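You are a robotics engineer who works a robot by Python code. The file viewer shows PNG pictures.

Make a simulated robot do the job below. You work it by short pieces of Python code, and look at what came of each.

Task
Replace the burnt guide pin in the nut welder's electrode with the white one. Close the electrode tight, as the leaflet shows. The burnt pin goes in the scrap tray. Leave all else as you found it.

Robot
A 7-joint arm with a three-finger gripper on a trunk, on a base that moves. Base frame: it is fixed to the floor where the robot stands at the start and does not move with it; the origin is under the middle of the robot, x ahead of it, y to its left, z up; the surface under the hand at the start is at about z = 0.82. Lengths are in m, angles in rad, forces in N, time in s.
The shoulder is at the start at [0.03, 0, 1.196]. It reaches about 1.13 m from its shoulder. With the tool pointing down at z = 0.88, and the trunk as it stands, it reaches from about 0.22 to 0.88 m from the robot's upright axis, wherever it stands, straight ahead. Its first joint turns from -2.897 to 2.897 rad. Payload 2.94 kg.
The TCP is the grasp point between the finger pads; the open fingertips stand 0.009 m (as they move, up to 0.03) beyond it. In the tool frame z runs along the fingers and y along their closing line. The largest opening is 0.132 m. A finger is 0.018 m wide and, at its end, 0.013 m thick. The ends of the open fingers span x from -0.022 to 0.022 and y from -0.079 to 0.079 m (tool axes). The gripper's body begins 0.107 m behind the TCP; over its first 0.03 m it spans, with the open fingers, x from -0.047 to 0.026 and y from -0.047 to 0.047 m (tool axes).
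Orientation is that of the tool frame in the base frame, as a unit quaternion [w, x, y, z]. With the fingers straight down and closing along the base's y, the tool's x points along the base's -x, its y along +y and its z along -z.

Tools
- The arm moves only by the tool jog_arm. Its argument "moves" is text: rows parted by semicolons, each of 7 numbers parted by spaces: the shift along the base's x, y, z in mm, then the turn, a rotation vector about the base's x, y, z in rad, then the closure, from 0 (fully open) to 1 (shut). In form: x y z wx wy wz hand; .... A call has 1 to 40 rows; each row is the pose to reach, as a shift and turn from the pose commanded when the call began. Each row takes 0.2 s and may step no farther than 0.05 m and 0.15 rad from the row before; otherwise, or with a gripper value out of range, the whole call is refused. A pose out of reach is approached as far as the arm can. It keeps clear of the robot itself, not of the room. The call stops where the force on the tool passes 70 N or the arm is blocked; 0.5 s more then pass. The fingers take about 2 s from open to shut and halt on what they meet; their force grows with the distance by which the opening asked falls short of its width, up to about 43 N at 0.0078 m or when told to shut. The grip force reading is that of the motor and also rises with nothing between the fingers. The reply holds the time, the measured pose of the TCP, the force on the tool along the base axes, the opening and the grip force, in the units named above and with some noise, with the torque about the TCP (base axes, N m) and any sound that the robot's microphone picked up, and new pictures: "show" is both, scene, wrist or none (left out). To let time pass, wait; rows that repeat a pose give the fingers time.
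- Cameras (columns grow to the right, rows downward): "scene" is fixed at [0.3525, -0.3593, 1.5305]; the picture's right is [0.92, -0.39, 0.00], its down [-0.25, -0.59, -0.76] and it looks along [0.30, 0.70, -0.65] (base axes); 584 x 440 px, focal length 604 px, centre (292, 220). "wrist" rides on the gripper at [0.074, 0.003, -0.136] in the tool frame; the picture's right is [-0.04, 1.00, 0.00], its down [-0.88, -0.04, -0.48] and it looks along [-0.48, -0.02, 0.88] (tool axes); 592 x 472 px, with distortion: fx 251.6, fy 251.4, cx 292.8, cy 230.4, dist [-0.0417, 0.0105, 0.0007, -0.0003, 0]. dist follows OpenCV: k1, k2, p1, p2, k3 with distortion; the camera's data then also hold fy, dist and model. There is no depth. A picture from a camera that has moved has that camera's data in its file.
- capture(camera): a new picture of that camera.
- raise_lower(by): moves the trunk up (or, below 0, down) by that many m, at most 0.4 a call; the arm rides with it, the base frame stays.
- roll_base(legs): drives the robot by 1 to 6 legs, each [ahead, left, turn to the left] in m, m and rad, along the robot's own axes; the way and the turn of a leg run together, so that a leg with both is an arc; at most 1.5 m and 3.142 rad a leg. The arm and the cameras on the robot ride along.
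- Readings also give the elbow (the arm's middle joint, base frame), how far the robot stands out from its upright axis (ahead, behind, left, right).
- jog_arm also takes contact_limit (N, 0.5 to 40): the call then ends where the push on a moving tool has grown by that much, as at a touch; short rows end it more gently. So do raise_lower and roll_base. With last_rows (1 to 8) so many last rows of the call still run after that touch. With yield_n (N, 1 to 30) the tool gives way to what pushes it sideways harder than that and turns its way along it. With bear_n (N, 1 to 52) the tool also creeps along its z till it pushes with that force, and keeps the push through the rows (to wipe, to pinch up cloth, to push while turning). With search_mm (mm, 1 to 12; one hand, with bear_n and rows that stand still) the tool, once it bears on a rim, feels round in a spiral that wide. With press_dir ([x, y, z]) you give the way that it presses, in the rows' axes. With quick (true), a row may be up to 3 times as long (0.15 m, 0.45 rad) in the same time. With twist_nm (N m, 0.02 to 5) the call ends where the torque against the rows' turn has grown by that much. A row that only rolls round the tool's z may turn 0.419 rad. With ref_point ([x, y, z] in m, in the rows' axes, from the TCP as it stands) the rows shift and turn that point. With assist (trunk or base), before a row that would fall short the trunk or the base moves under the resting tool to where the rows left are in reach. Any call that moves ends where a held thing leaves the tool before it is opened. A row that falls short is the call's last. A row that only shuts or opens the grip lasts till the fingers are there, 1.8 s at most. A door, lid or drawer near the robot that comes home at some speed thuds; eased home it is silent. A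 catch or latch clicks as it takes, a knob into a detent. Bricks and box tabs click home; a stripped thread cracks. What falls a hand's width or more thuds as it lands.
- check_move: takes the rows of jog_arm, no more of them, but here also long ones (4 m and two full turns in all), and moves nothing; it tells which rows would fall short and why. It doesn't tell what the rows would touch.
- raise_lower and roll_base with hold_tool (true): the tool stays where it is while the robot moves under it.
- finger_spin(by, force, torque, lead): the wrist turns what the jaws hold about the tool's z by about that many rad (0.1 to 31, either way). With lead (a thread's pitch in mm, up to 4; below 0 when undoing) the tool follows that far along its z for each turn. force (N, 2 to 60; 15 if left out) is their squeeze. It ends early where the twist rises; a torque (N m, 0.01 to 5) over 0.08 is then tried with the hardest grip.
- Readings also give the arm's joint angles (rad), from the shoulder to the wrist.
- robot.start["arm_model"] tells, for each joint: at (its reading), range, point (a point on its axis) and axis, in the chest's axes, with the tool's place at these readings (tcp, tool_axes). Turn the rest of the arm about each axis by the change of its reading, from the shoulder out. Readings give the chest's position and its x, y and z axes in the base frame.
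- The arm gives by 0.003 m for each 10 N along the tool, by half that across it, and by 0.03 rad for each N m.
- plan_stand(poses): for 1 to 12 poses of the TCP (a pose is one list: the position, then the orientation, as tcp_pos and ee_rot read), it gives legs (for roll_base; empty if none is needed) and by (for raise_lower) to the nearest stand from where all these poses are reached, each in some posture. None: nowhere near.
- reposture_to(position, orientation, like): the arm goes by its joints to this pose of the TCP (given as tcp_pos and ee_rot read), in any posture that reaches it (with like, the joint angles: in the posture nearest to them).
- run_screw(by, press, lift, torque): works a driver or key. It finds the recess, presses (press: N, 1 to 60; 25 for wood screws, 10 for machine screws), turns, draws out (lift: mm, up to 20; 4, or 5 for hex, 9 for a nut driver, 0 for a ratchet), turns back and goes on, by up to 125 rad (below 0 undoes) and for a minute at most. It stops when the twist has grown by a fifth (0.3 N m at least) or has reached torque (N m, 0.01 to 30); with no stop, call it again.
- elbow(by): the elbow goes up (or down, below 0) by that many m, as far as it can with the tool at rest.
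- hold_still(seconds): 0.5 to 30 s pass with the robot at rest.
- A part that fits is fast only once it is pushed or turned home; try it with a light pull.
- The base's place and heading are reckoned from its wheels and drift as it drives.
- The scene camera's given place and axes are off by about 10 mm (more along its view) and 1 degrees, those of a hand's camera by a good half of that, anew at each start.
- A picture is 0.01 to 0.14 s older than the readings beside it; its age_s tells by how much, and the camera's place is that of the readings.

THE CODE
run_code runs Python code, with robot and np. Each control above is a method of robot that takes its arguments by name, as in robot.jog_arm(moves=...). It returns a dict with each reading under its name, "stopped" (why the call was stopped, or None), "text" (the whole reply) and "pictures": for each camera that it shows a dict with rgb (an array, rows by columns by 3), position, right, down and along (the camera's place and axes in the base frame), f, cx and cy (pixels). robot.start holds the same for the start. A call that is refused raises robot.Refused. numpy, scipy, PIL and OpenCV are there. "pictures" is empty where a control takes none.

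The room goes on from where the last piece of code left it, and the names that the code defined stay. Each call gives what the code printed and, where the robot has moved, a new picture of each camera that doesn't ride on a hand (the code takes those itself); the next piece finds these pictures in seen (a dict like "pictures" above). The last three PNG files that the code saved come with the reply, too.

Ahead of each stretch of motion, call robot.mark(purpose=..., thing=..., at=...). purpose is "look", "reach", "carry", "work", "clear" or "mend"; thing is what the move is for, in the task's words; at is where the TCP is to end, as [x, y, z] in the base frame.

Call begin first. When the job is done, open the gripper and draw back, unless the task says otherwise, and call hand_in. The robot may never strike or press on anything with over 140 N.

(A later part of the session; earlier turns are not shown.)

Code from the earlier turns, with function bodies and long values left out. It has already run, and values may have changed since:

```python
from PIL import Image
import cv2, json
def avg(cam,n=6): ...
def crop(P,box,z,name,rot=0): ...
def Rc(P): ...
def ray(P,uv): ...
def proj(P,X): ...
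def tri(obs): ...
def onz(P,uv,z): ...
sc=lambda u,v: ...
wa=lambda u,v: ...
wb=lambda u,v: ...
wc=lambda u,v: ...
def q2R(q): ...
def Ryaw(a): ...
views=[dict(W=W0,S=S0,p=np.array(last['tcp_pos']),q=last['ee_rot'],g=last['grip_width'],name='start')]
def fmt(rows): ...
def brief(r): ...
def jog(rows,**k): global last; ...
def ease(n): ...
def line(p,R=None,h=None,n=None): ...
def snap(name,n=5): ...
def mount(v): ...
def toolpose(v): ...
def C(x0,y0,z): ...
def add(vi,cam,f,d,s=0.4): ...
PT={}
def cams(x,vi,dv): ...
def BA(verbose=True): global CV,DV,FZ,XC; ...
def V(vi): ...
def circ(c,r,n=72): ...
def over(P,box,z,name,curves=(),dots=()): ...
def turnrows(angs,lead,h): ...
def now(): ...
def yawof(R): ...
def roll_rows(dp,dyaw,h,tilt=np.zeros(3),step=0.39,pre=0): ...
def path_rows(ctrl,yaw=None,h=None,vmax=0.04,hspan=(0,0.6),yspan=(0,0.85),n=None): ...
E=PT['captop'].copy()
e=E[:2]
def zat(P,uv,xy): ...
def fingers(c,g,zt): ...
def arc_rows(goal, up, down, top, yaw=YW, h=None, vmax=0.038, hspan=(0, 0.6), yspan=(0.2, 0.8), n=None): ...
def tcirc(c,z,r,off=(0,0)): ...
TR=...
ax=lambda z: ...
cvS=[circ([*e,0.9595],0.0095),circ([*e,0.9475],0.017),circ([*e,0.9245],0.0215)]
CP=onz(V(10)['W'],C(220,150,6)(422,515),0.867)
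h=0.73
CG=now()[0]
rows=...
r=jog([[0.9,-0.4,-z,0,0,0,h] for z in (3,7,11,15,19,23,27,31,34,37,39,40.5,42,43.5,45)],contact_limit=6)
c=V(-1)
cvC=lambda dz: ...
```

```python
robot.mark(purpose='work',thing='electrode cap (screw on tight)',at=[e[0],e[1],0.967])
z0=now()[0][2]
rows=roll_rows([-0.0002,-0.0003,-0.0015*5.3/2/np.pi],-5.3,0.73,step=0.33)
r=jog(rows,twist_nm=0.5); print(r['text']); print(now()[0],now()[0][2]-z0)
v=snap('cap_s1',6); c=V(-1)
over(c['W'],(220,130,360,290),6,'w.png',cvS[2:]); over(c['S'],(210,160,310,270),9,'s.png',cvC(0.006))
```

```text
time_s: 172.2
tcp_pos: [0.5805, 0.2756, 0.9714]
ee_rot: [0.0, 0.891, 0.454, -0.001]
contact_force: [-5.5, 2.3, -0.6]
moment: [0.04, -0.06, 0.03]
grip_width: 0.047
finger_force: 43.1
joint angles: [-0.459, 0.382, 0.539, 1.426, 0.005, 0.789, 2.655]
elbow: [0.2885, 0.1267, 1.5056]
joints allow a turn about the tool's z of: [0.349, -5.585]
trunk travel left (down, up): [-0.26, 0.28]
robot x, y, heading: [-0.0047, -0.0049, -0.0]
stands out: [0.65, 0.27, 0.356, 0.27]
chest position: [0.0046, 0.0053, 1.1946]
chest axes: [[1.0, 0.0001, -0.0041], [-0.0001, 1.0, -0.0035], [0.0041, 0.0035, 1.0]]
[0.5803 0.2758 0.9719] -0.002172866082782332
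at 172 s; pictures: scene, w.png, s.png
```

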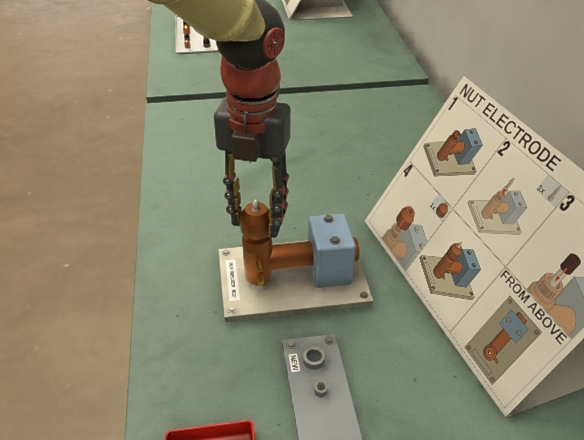

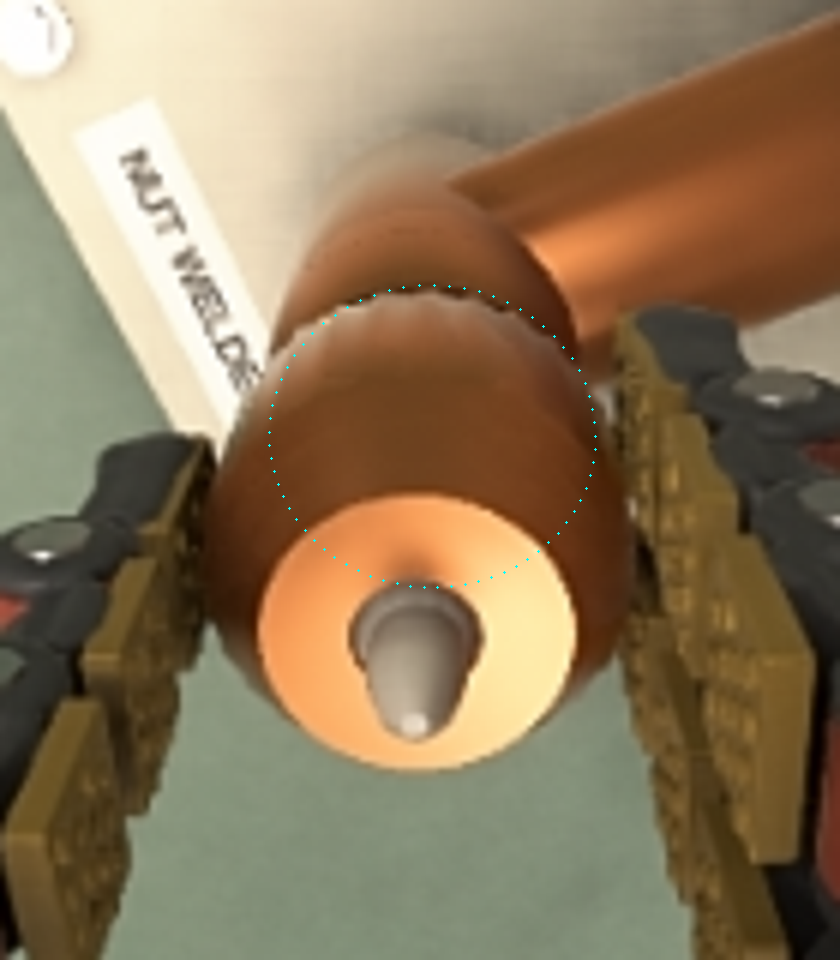

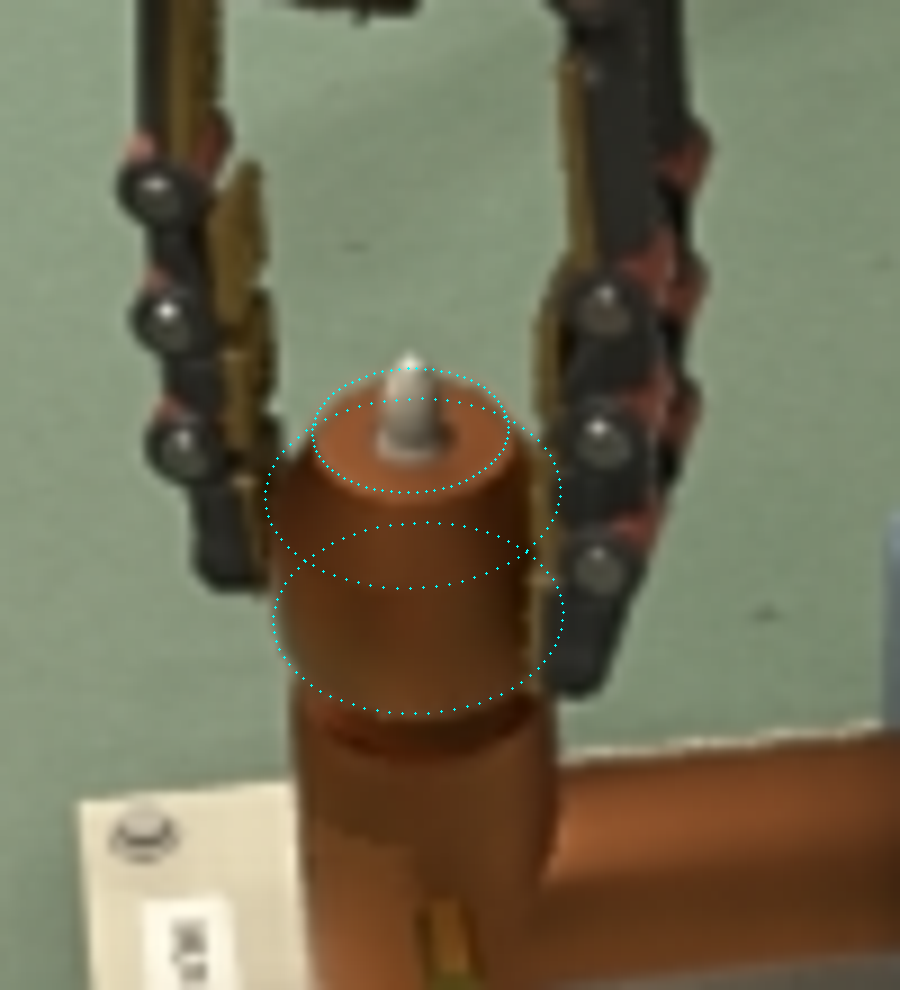

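```python
def snd(r): return [l for l in r['text'].split('\n') if l.split(':')[0] not in ('time_s','tcp_pos','ee_rot','contact_force','moment','grip_width','finger_force','joint angles','elbow',"joints allow a turn about the tool's z of",'trunk travel left (down, up)','robot x, y, heading','stands out','chest position','chest axes')]
tight=5.3
hl=0.665
def stroke():
    global tight
    r=jog([[0,0,0,0,0,0,0.56]])
    p,R=now(); y=yawof(R)
    d=(np.array([E[0]+0.0002,E[1]+0.0002,0])-p)*0.5; d[2]=-0.0003
    r=jog(roll_rows(d,3.1-y,0.56))
    r=jog([[0,0,0,0,0,0,hl]]); brief(r); y0=yawof(now()[1])
    r=jog(roll_rows([0,0,-0.0015*5.3/2/np.pi],-5.3,hl,step=0.33),twist_nm=0.25); brief(r); print(snd(r))
    tight+=y0-yawof(now()[1]); print('turns',tight/2/np.pi,now()[0])
    return r
for k in range(3):
    r=stroke()
    if r['stopped'] or abs(r['moment'][2])>0.2: break
v=snap('cap_s2',6); c=V(-1)
over(c['W'],(220,130,360,290),6,'w.png',cvS[2:]); over(c['S'],(210,160,310,270),9,'s.png',cvC(0.0))
```

```text
t 178.6 tcp [0.581, 0.2745, 0.9709] yaw 3.102 zax [-0.004   0.0021] F [0.3, -2.9, -0.7] M [0.07, 0.01, -0.03] w 0.0473 ff 12.2 j [-0.461, 0.384, 0.539, 1.426, 0.005, 0.789, -2.646] stop None
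t 182.6 tcp [0.5815, 0.2758, 0.97] yaw -2.193 zax [-0.0062 -0.001 ] F [-2.1, 3.2, 0.2] M [0.15, 0.18, 0.04] w 0.0473 ff 13.0 j [-0.459, 0.389, 0.539, 1.422, 0.005, 0.792, 2.649] stop None
[]
turns 1.6863331481103034 [0.5816 0.2757 0.9697]
t 188.1 tcp [0.5802, 0.2756, 0.9702] yaw 3.094 zax [-0.006  -0.0019] F [-2.7, 0.2, 0.0] M [-0.14, 0.07, 0.04] w 0.0469 ff 16.9 j [-0.459, 0.387, 0.541, 1.424, 0.003, 0.791, -2.641] stop None
t 192.1 tcp [0.5818, 0.2744, 0.9682] yaw -2.204 zax [-0.0044 -0.0045] F [-3.3, -1.9, -0.4] M [0.03, 0.2, 0.03] w 0.0469 ff 16.9 j [-0.463, 0.389, 0.541, 1.422, 0.0, 0.789, 2.665] stop None
[]
turns 2.529773935022076 [0.581  0.2746 0.9678]
t 198.0 tcp [0.5812, 0.2735, 0.968] yaw 3.102 zax [-0.004   0.0021] F [0.3, -2.0, 0.3] M [0.03, -0.03, 0.02] w 0.0474 ff 16.6 j [-0.459, 0.387, 0.543, 1.422, 0.003, 0.785, -2.644] stop None
t 200.9 tcp [0.5809, 0.2733, 0.9662] yaw -0.048 zax [-0.0121 -0.0037] F [0.5, 0.1, 0.2] M [-0.04, -0.06, -0.29] w 0.0471 ff 12.0 j [-0.461, 0.391, 0.541, 1.422, 0.002, 0.791, 0.508] stop stopped in row 12: the torque grew by the amount asked; the commanded pose is now the measured one
['stopped in row 12: the torque grew by the amount asked; the commanded pose is now the measured one']
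turns 3.03109034273126 [0.581  0.2743 0.967 ]
at 201 s; pictures: scene, w.png, s.png
```

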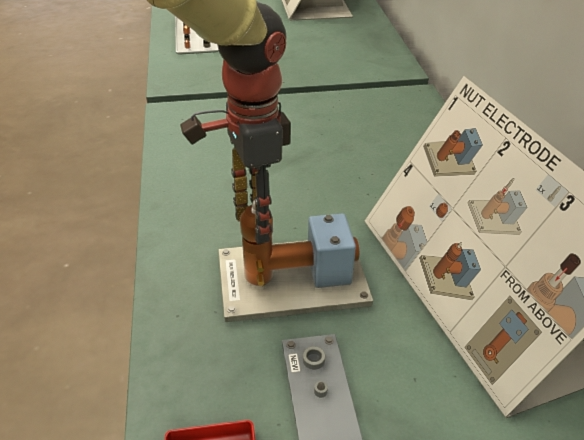

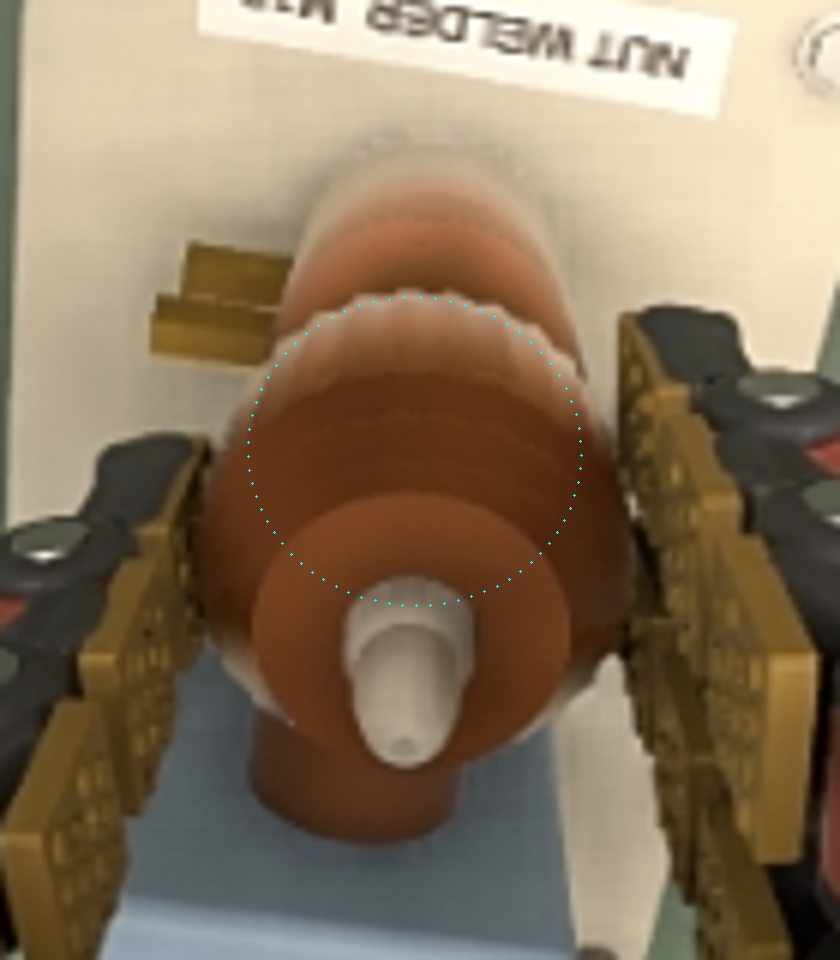

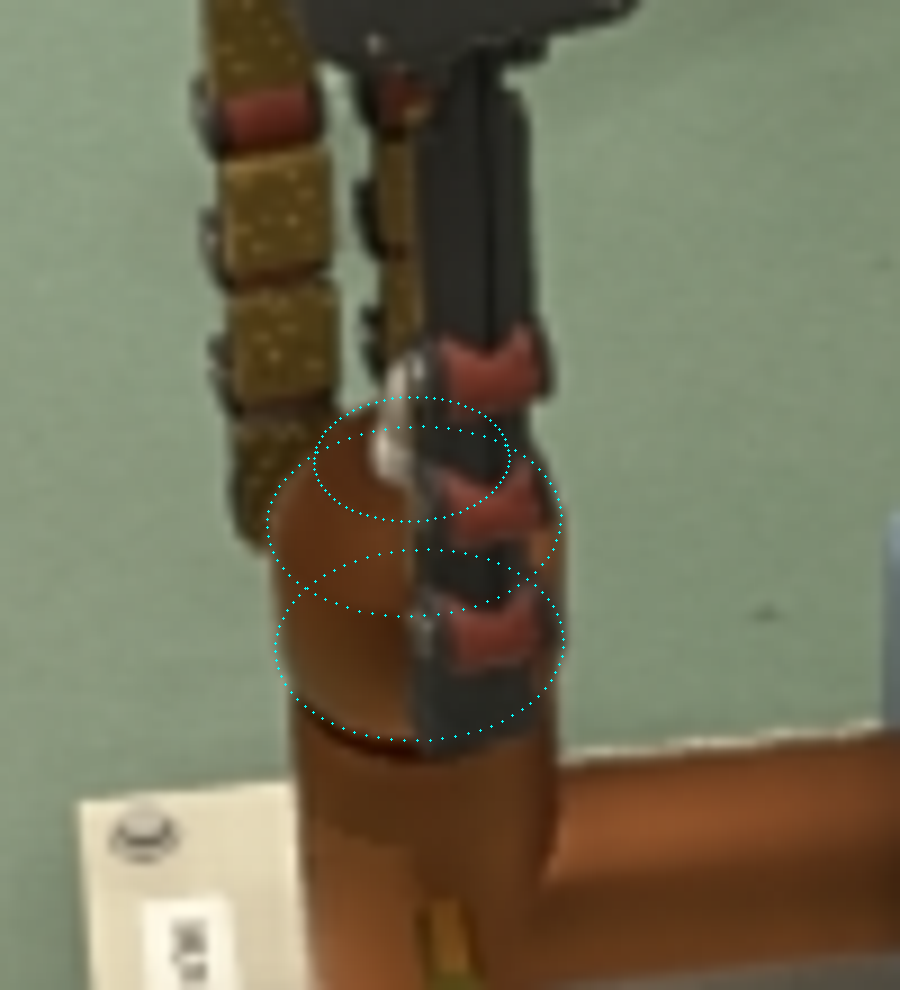

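```python
r=jog([[0,0,0,0,0,0,0.74]]); brief(r); y0=yawof(now()[1]); m0=r['moment'][2]
r=jog([[0,0,0,0,0,-0.025*(i+1),0.74] for i in range(24)],twist_nm=round(1.15-min(0,m0),2)); brief(r); print(snd(r), yawof(now()[1])-y0)
v=snap('cap_tight',8); c=V(-1)
over(c['W'],(220,130,360,290),6,'w.png'); over(c['S'],(210,160,310,270),9,'s.png',cvC(0.0))
```

```text
t 201.6 tcp [0.5809, 0.2733, 0.9663] yaw -0.048 zax [-0.0101 -0.0038] F [2.3, 1.7, 0.3] M [0.01, -0.04, -0.27] w 0.0469 ff 39.5 j [-0.461, 0.389, 0.543, 1.424, 0.002, 0.789, 0.508] stop None
t 208.3 tcp [0.5789, 0.2751, 0.9669] yaw -0.626 zax [-0.0127  0.0062] F [-0.1, 3.2, 1.0] M [0.07, 0.01, 0.34] w 0.0469 ff 40.5 j [-0.456, 0.387, 0.543, 1.428, 0.019, 0.785, 1.068] stop None
[] -0.5776658770431677
at 208 s; pictures: scene, w.png, s.png
```

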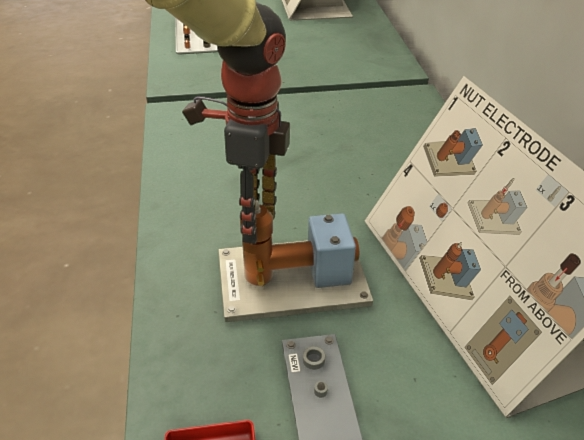

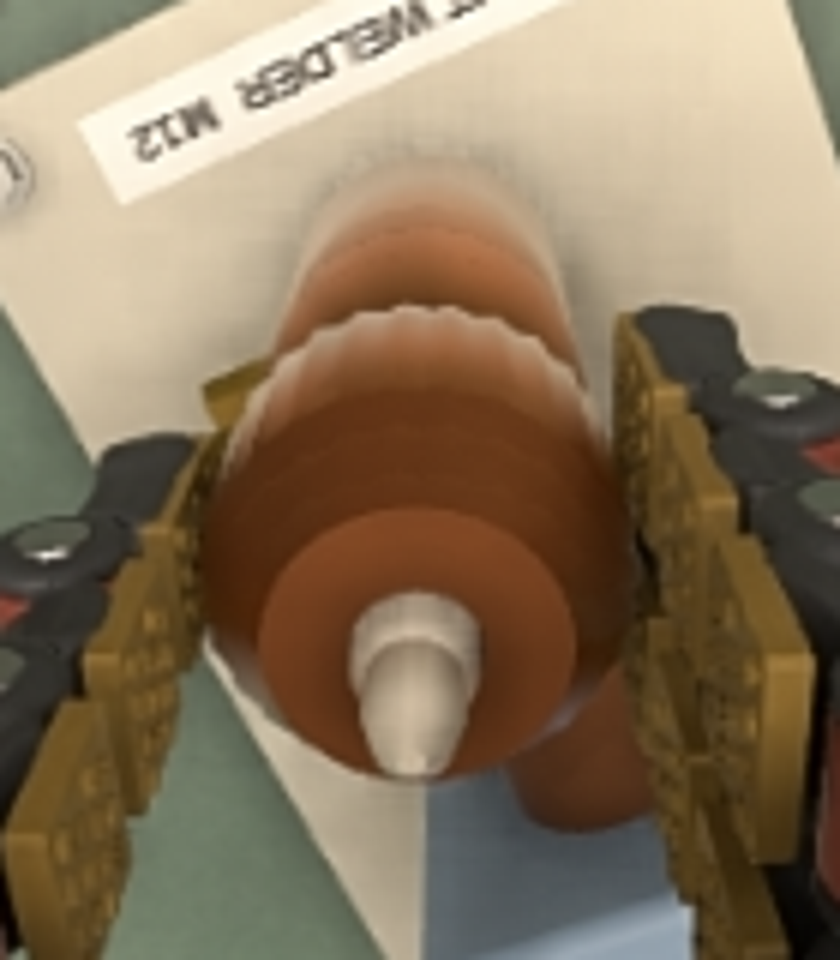

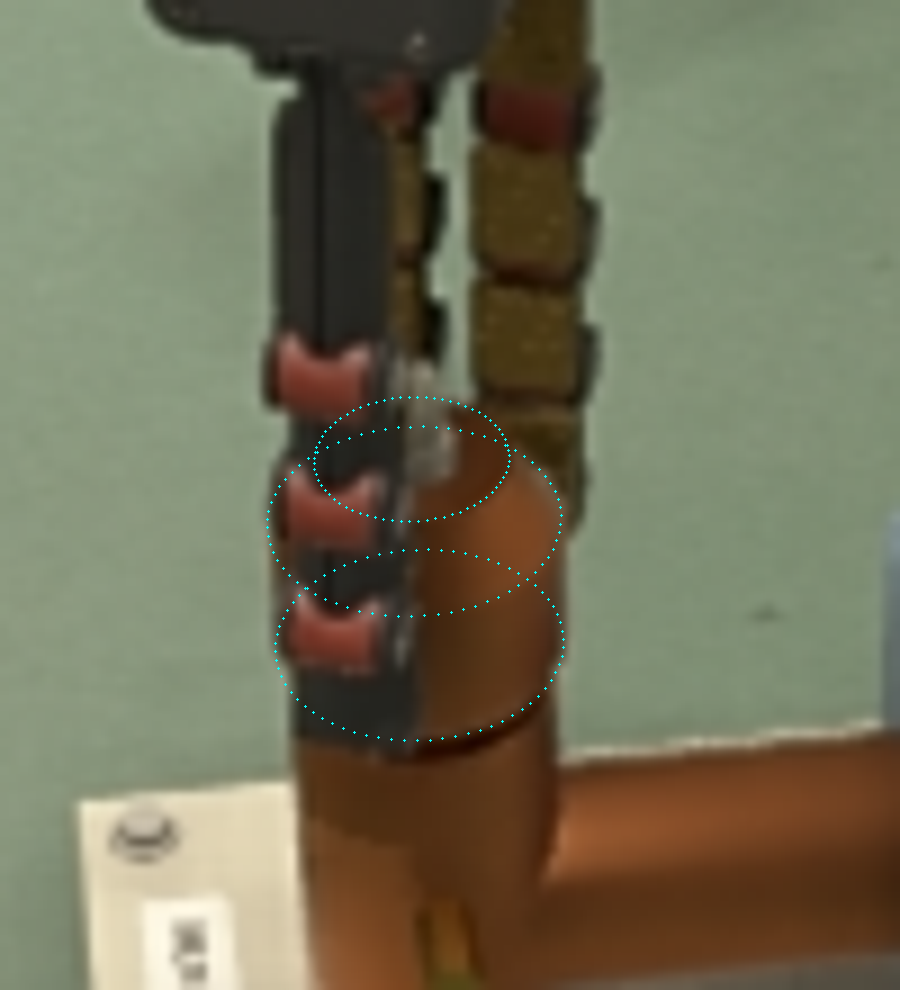

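```python
from scipy.ndimage import map_coordinates
def samp(P,X):
    uv=proj(P,X); im=P['rgb'].astype(float)
    return np.stack([map_coordinates(im[:,:,k],[uv[:,1]-.5,uv[:,0]-.5],order=3) for k in range(3)],1)
c=V(14); cc=onz(c['W'],C(150,60,3)(409,172),0.867); a=np.linspace(0,2*np.pi,720,endpoint=False)
s=samp(c['W'],np.c_[cc[0]+0.0243*np.cos(a),cc[1]+0.0243*np.sin(a),0*a+0.854])[:,2]; F=np.abs(np.fft.rfft(s)); print(15+np.argsort(-F[15:60])[:3])
def unwrap(vi,uvtop,ztop=0.971):
    c=V(vi); ct=onz(c['W'],uvtop,ztop); y=yawof(c['R']); a=y+np.pi+np.linspace(-1.0,1.0,400); rr=np.linspace(0.028,0.020,60)
    A,Rr=np.meshgrid(a,rr); X=np.c_[ct[0]+Rr.ravel()*np.cos(A.ravel()),ct[1]+Rr.ravel()*np.sin(A.ravel()),0*A.ravel()+ztop-0.037]
    return a,samp(c['W'],X).reshape(60,400,3),y
NR=15+int(np.argmax(F[15:60]))
def phase(vi,uv):
    a,im,y=unwrap(vi,uv); g=im[20:40,:,2].mean(0); g=g-np.polyval(np.polyfit(a-a.mean(),g,8),a-a.mean())
    z=(g*np.hanning(400)*np.exp(1j*NR*a)).sum(); per=2*np.pi/NR
    print(vi,views[vi]['name'],'yaw %.3f'%y,'world phase %.3f'%((np.angle(z)/NR)%per),'hand phase %.3f'%((np.angle(z)/NR-y)%per),'of %.3f'%per,'amp %.0f'%abs(z)); return im
f6=C(220,130,6)
ims=[phase(2,C(160,50,7)(921,1291)),phase(3,C(200,130,5)(442,543)),phase(len(views)-2,f6(411,636)),phase(len(views)-1,f6(417,650))]
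Image.fromarray(np.clip(np.vstack(ims),0,255).astype(np.uint8)).resize((1200,720),Image.BICUBIC).save('a.png')
```

```text
[28 29 26]
2 at_cap yaw -1.573 world phase 0.170 hand phase 0.172 of 0.224 amp 634
3 cap_grip yaw -1.572 world phase 0.164 hand phase 0.165 of 0.224 amp 816
36 cap_s2 yaw -0.049 world phase 0.156 hand phase 0.205 of 0.224 amp 686
37 cap_tight yaw -0.626 world phase 0.059 hand phase 0.011 of 0.224 amp 838
at 208 s; pictures: a.png
```

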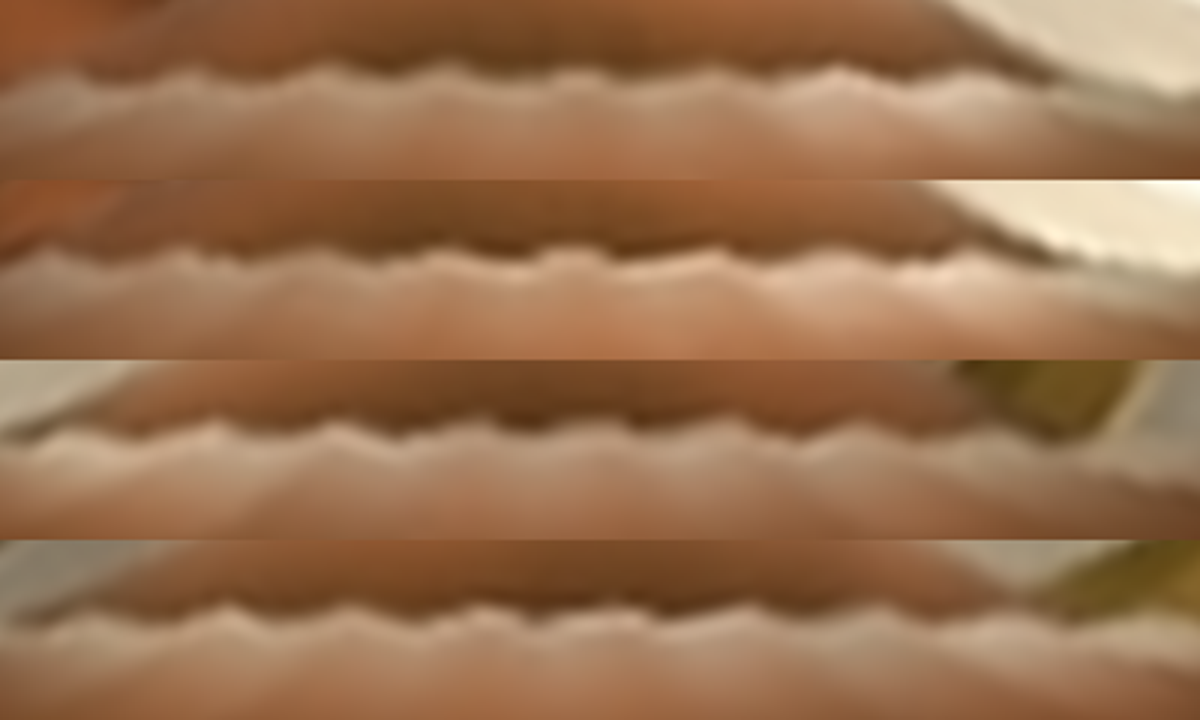

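```python
y0=yawof(now()[1])
r=jog([[0,0,0,0,0,-0.04*(i+1),0.76] for i in range(8)],twist_nm=1.0); brief(r); print(snd(r), yawof(now()[1])-y0)
v=snap('cap_tight2',8); c=V(-1)
over(c['W'],(220,130,360,290),6,'w.png'); over(c['S'],(210,160,310,270),9,'s.png',cvC(0.0))
im=phase(len(views)-1,f6(417,650))
```

```text
t 210.6 tcp [0.5802, 0.274, 0.967] yaw -0.941 zax [-0.0008  0.0072] F [2.7, -0.7, 0.5] M [-0.05, -0.05, 0.54] w 0.0471 ff 42.9 j [-0.457, 0.382, 0.545, 1.435, 0.01, 0.773, 1.389] stop None
[] -0.3150906423708216
38 cap_tight2 yaw -0.942 world phase 0.186 hand phase 0.005 of 0.224 amp 414
at 211 s; pictures: scene, w.png, s.png
```

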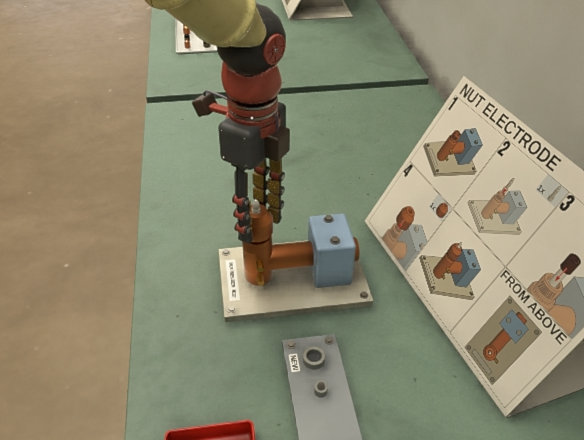

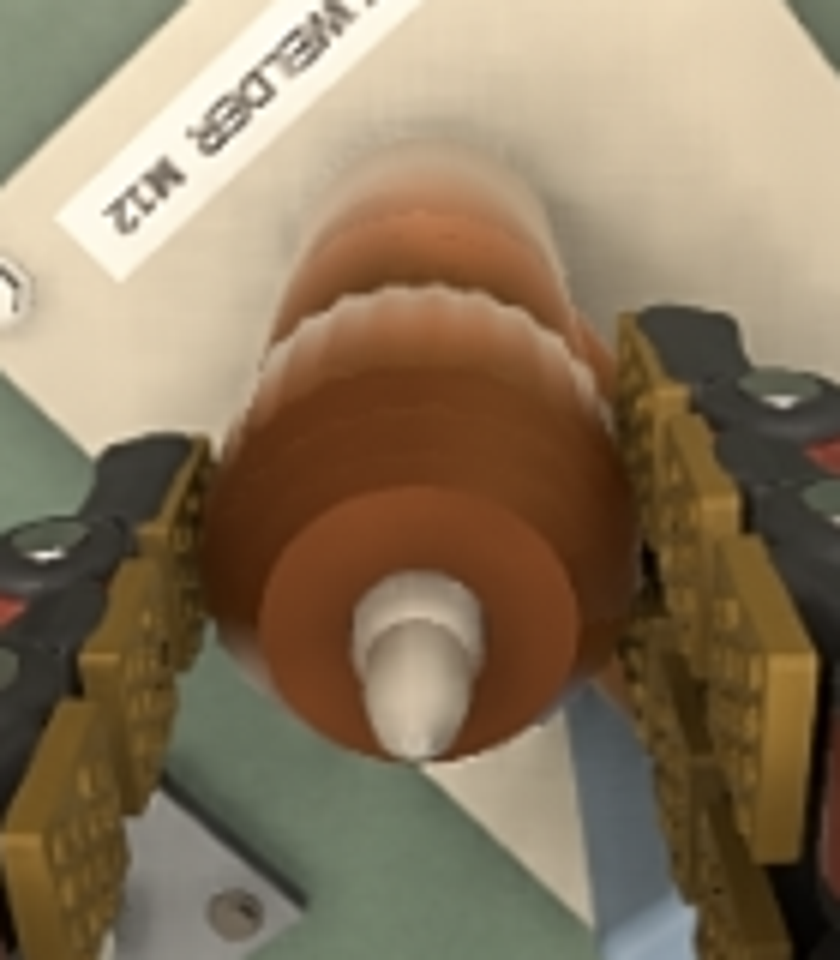

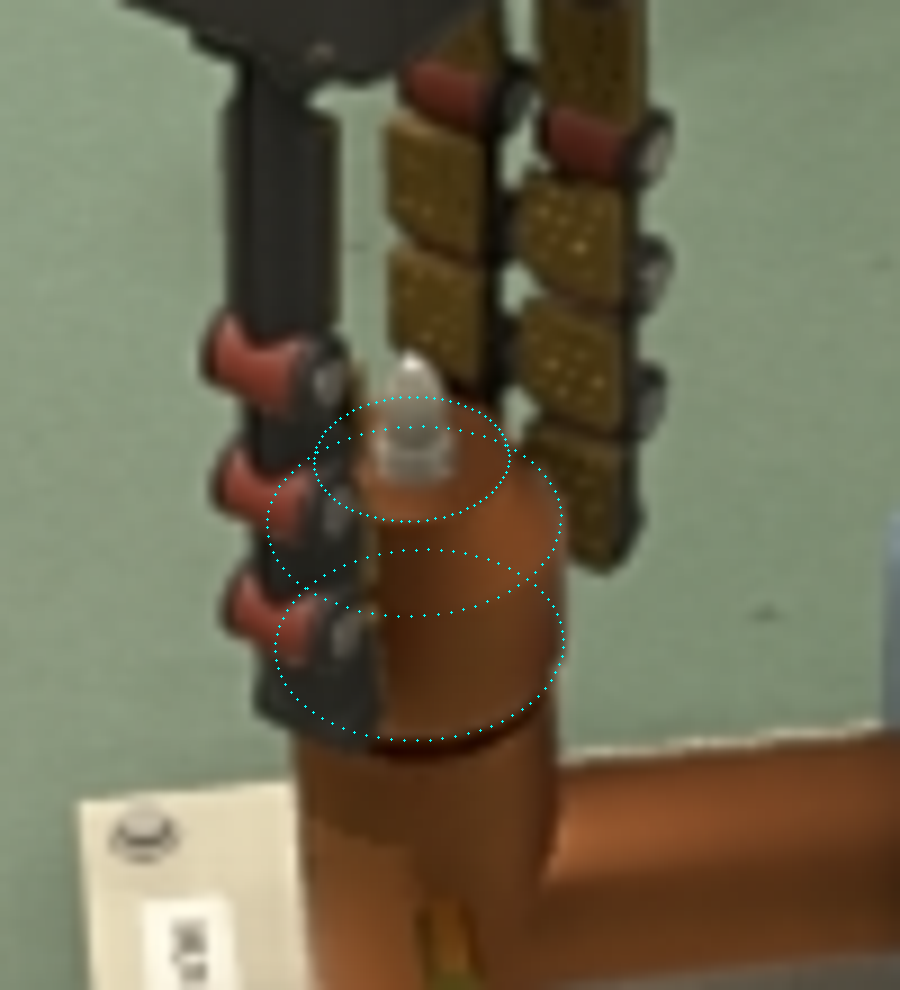

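```python
ims=[phase(3,C(200,130,5)(442,543)),phase(36,f6(411,636)),phase(37,f6(417,650)),phase(38,f6(420,629))]
Image.fromarray(np.clip(np.vstack(ims),0,255).astype(np.uint8)).resize((1200,720),Image.BICUBIC).save('a.png')
t=[np.array(Image.fromarray(views[i]['S']['rgb']).crop((238,195,278,255)).resize((400,600),Image.BICUBIC)) for i in (0,36,37,38)]
Image.fromarray(np.hstack(t)).save('b.png')
```

```text
3 cap_grip yaw -1.572 world phase 0.164 hand phase 0.165 of 0.224 amp 816
36 cap_s2 yaw -0.049 world phase 0.156 hand phase 0.205 of 0.224 amp 686
37 cap_tight yaw -0.626 world phase 0.059 hand phase 0.011 of 0.224 amp 838
38 cap_tight2 yaw -0.942 world phase 0.043 hand phase 0.087 of 0.224 amp 586
at 211 s; pictures: a.png, b.png
```

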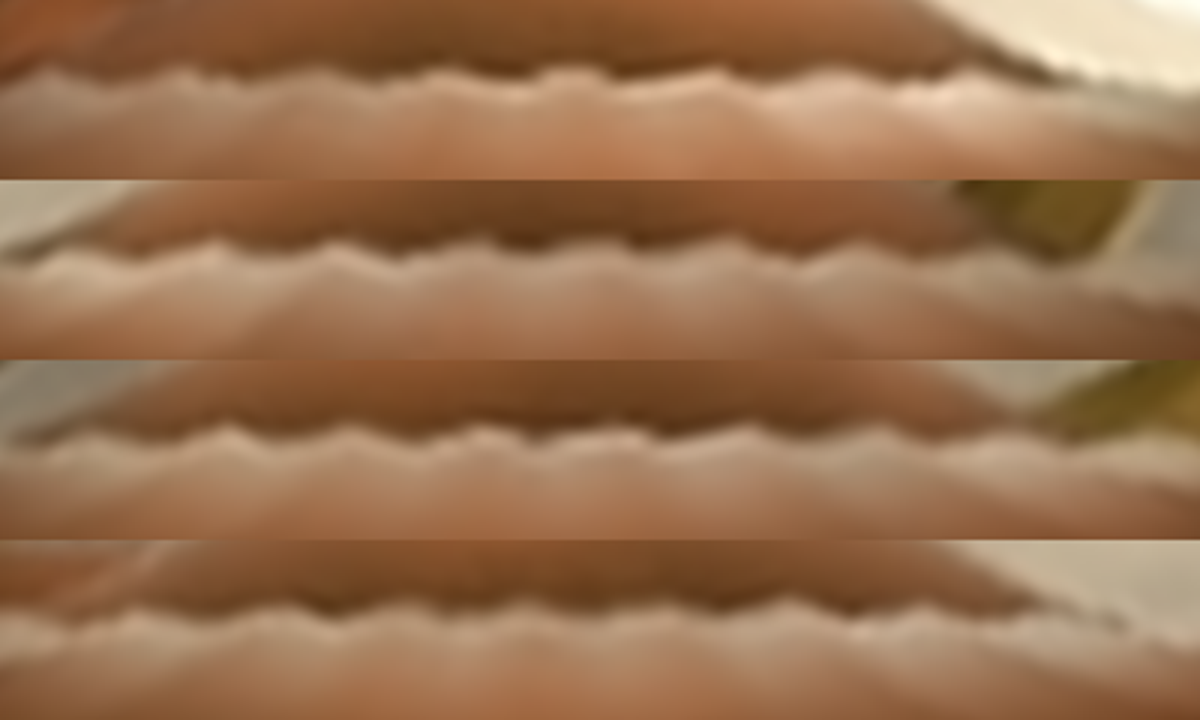

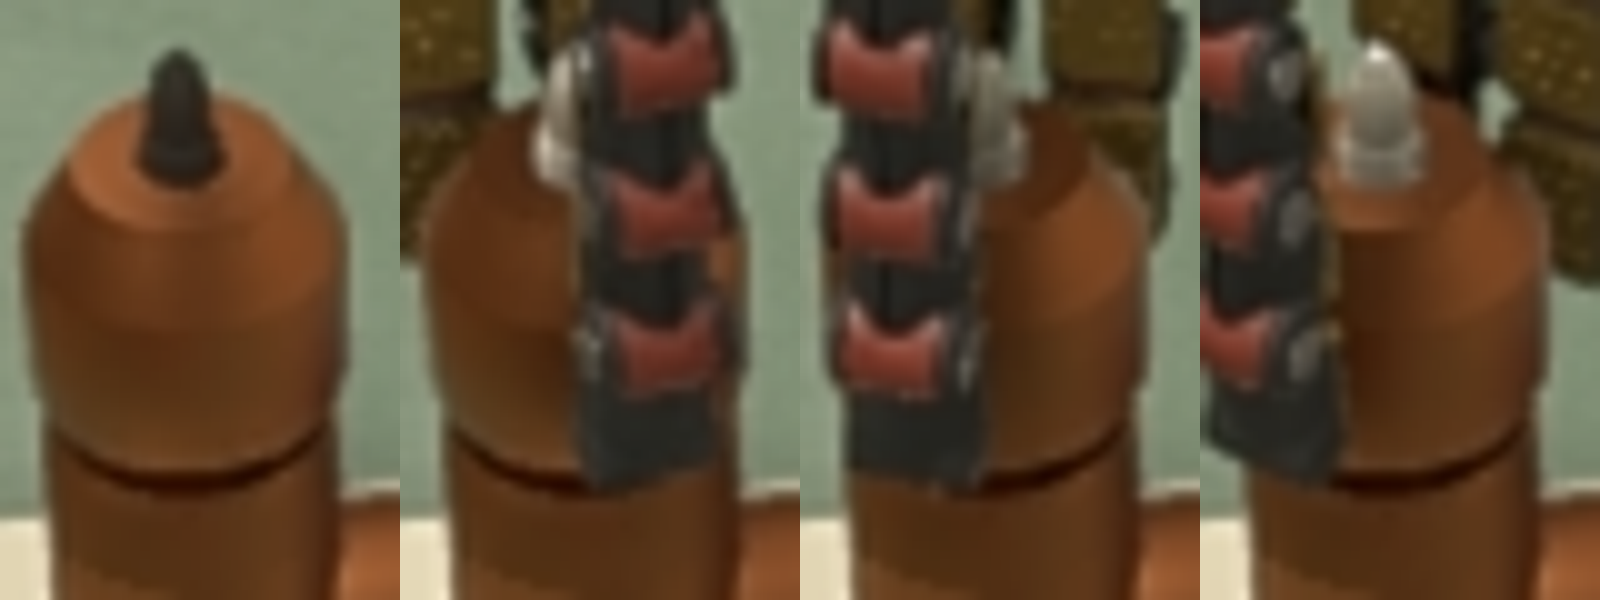

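```python
y0=yawof(now()[1])
r=jog([[0,0,0,0,0,-0.045*(i+1),1.0] for i in range(3)],twist_nm=1.0); brief(r); print(snd(r), yawof(now()[1])-y0)
v=snap('cap_tight3',8); c=V(-1)
over(c['W'],(220,130,360,290),6,'w.png')
```

```text
t 211.5 tcp [0.5804, 0.2745, 0.9668] yaw -1.082 zax [-0.0065  0.0086] F [1.8, 2.8, 0.6] M [0.02, -0.01, 0.46] w 0.0471 ff 41.3 j [-0.457, 0.384, 0.543, 1.431, 0.017, 0.778, 1.525] stop None
[] -0.13953903302859927
at 211 s; pictures: scene, w.png
```

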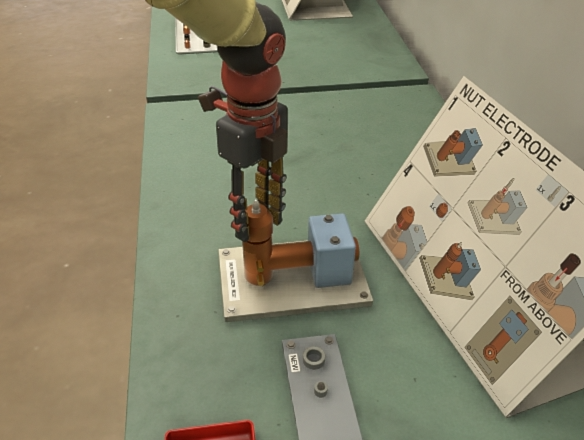

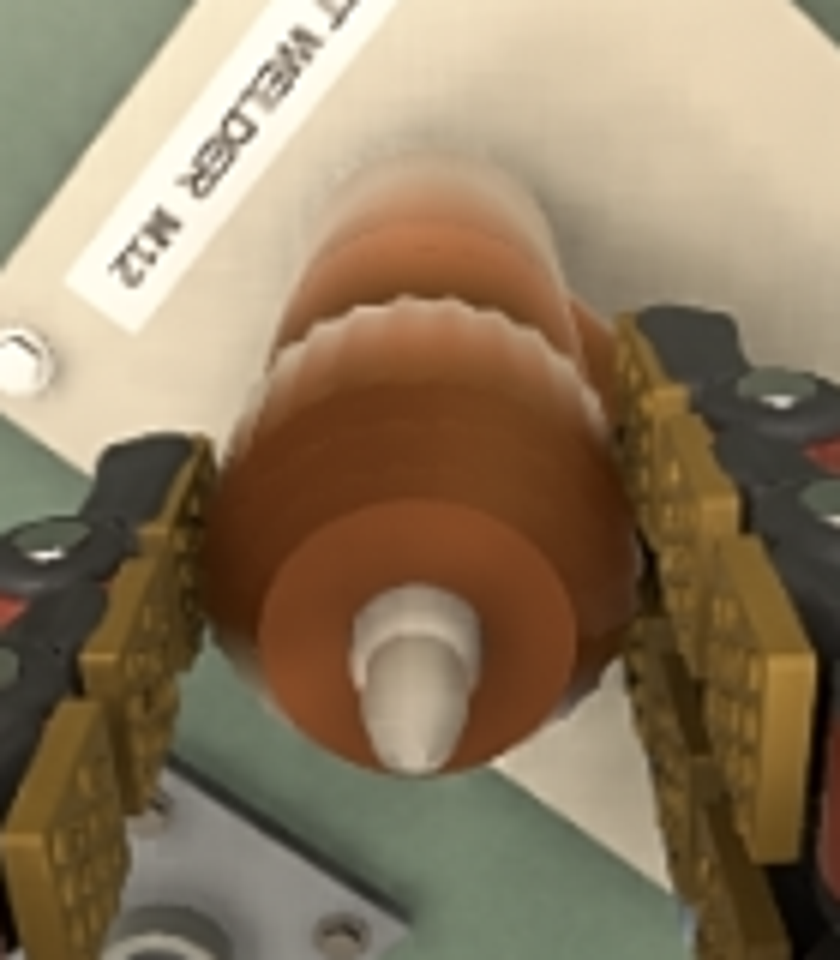

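```python
ims=[phase(37,f6(417,650)),phase(38,f6(420,629)),phase(39,f6(418,642))]
Image.fromarray(np.clip(np.vstack(ims),0,255).astype(np.uint8)).resize((1200,540),Image.BICUBIC).save('a.png')
```

```text
37 cap_tight yaw -0.626 world phase 0.059 hand phase 0.011 of 0.224 amp 838
38 cap_tight2 yaw -0.942 world phase 0.043 hand phase 0.087 of 0.224 amp 586
39 cap_tight3 yaw -1.079 world phase 0.067 hand phase 0.024 of 0.224 amp 946
at 211 s; pictures: a.png
```

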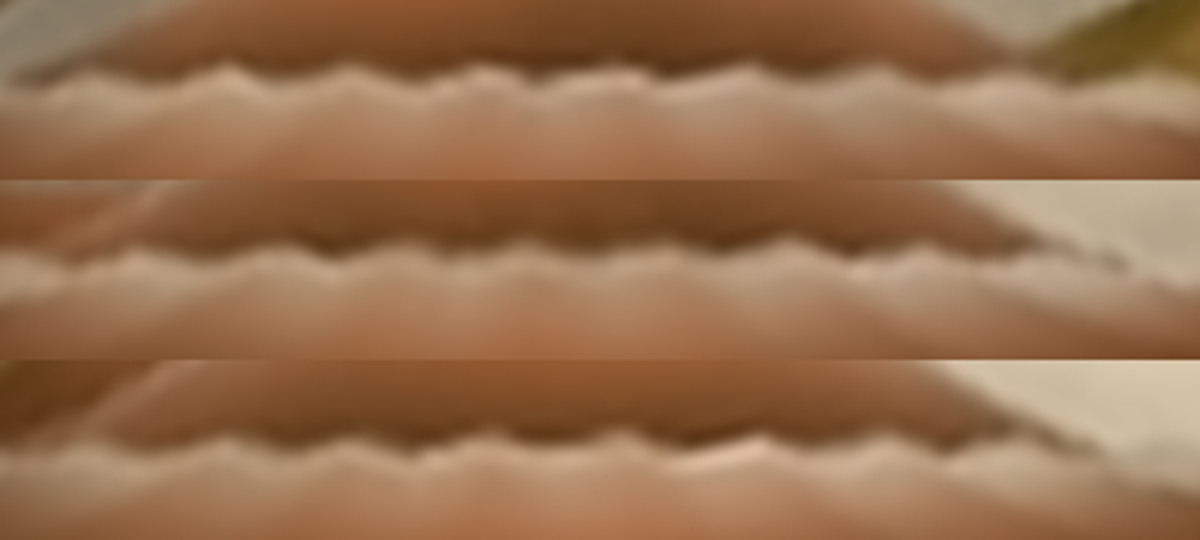

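```python
Sn=dict(V(-1)['S']); Sn['rgb']=avg('scene',16)['rgb']
zs=np.linspace(0.918,0.940,45); a0=np.arctan2(-0.3593-e[1],0.3525-e[0])
for nm,P in (('start',V(0)['S']),('v1',V(1)['S']),('v3',V(3)['S']),('now',Sn)):
    prof=np.array([samp(P,np.c_[e[0]+0.0225*np.cos(a0+np.linspace(0.1,0.8,30)),e[1]+0.0225*np.sin(a0+np.linspace(0.1,0.8,30)),np.full(30,z)])[:,:2].mean() for z in zs])
    base=np.interp(zs,[zs[2],zs[-3]],[prof[:5].mean(),prof[-5:].mean()]); dk=np.clip(1-prof/base,0,None)
    print(nm,'gap centre %.2f mm'%(1000*(dk*zs).sum()/dk.sum()),'dark width %.2f mm'%(dk.sum()*0.5))
```

```text
start gap centre 926.86 mm dark width 2.44 mm
v1 gap centre 926.88 mm dark width 2.45 mm
v3 gap centre 926.91 mm dark width 2.47 mm
now gap centre 926.96 mm dark width 2.51 mm
at 211 s; pictures: none, as the robot has not moved
```

```python
im=views[4]['W']['rgb'].astype(float); sub=im[210:266,258:320]
m=cv2.resize(sub[:,:,0],None,fx=8,fy=8,interpolation=cv2.INTER_CUBIC)>185
cn=max(cv2.findContours(m.astype(np.uint8),cv2.RETR_EXTERNAL,cv2.CHAIN_APPROX_NONE)[0],key=len); el=cv2.fitEllipse(cv2.convexHull(cn)); uv=(258+(el[0][0]+.5)/8,210+(el[0][1]+.5)/8+0.8); print(uv,el)
ims=[phase(3,C(200,130,5)(442,543)),phase(4,uv)]
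Image.fromarray(np.clip(np.vstack(ims),0,255).astype(np.uint8)).resize((1200,360),Image.BICUBIC).save('a.png')
t=[np.array(Image.fromarray(views[i]['W']['rgb']).crop((245,165,335,270)).resize((720,840),Image.BICUBIC)) for i in (3,4)]
Image.fromarray(np.hstack(t)).save('b.png')
```

```text
(289.0155792236328, 239.04717712402345) ((247.6246337890625, 225.4774169921875), (368.3009338378906, 425.4695739746094), 89.90738677978516)
3 cap_grip yaw -1.572 world phase 0.164 hand phase 0.165 of 0.224 amp 816
4 cap_turn1 yaw 3.130 world phase 0.086 hand phase 0.098 of 0.224 amp 274
at 211 s; pictures: a.png, b.png
```

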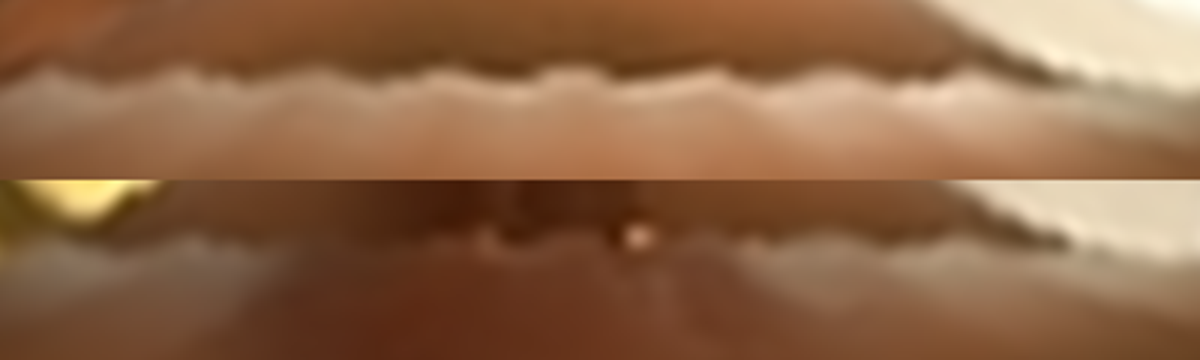

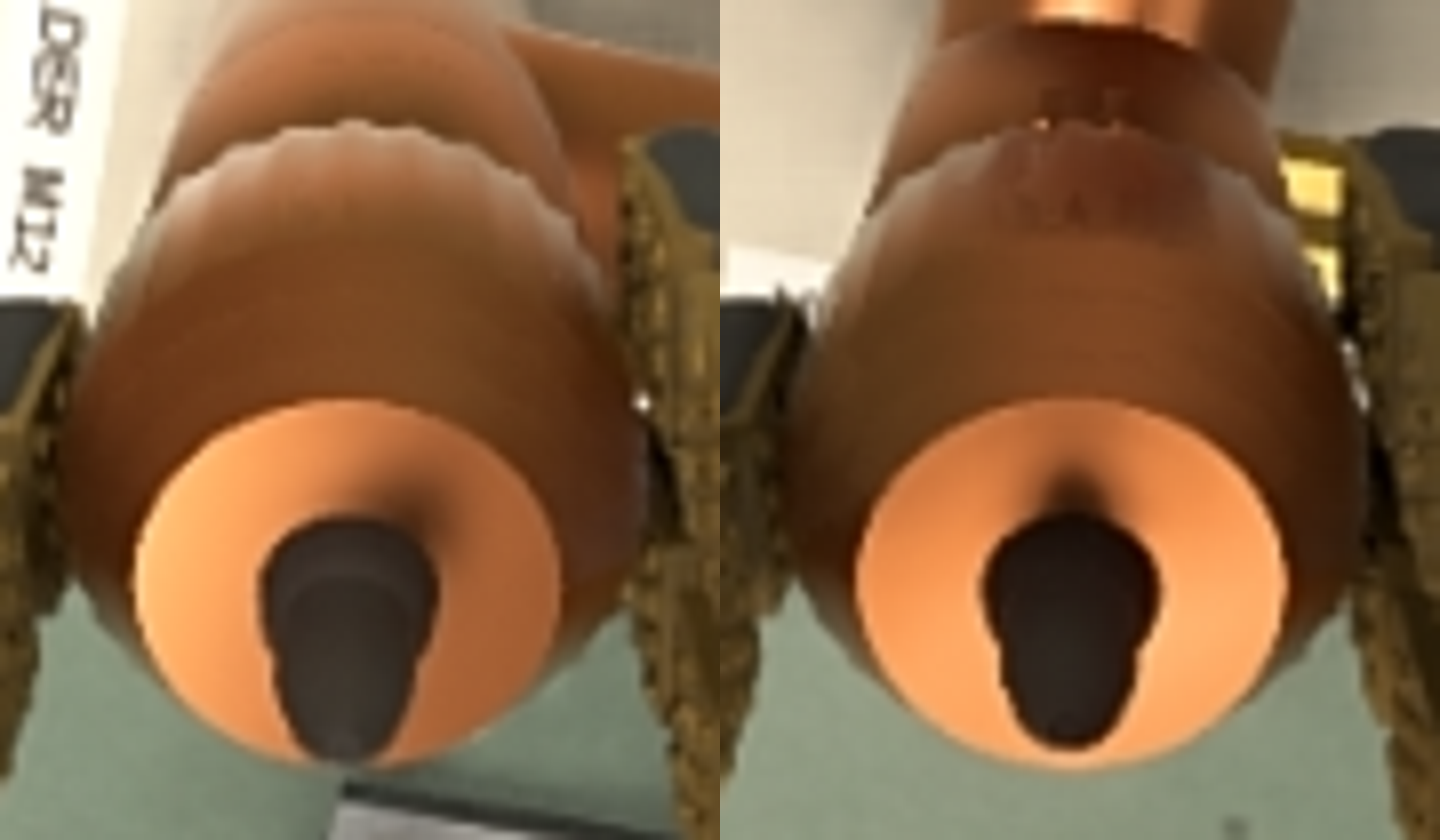

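```python
robot.mark(purpose='clear',thing='electrode cap',at=[0.56,0.275,1.14])
r=jog([[0,0,0,0,0,0,0.52]]); brief(r)
rows=path_rows([[e[0],e[1],1.08],[0.56,0.275,1.14]],None,0.0,hspan=(0.1,1.0),n=8)
r=jog(rows); brief(r); print(snd(r))
v=snap('end',10); c=V(-1)
over(c['W'],(0,0,592,472),2,'w.png',[],[t[0] for t in TR])
t=[np.array(Image.fromarray(views[i]['S']['rgb']).crop((160,185,390,440)).resize((805,892),Image.BICUBIC)) for i in (0,-1)]
Image.fromarray(np.hstack(t)).save('b.png')
for nm,P in (('start',V(0)['S']),('now',c['S'])):
    prof=np.array([samp(P,np.c_[e[0]+0.0225*np.cos(a0+np.linspace(-0.8,0.8,60)),e[1]+0.0225*np.sin(a0+np.linspace(-0.8,0.8,60)),np.full(60,z)])[:,:2].mean() for z in zs])
    base=np.interp(zs,[zs[2],zs[-3]],[prof[:5].mean(),prof[-5:].mean()]); dk=np.clip(1-prof/base,0,None)
    print(nm,'gap centre %.2f mm'%(1000*(dk*zs).sum()/dk.sum()),'dark width %.2f mm'%(dk.sum()*0.5))
```

```text
t 212.5 tcp [0.5792, 0.2742, 0.9674] yaw -1.089 zax [-0.0103  0.0062] F [-0.4, 0.0, -0.4] M [0.01, 0.0, 0.0] w 0.0632 ff 0.1 j [-0.456, 0.386, 0.543, 1.431, 0.016, 0.78, 1.534] stop None
t 214.5 tcp [0.5586, 0.2751, 1.138] yaw -1.091 zax [-0.0044  0.012 ] F [0.1, 0.2, 0.2] M [-0.01, 0.02, 0.0] w 0.1317 ff 0.1 j [-0.473, 0.195, 0.421, 1.461, 0.014, 1.058, 1.557] stop None
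[]
start gap centre 926.98 mm dark width 2.24 mm
now gap centre 926.97 mm dark width 2.25 mm
at 214 s; pictures: scene, w.png, b.png
```

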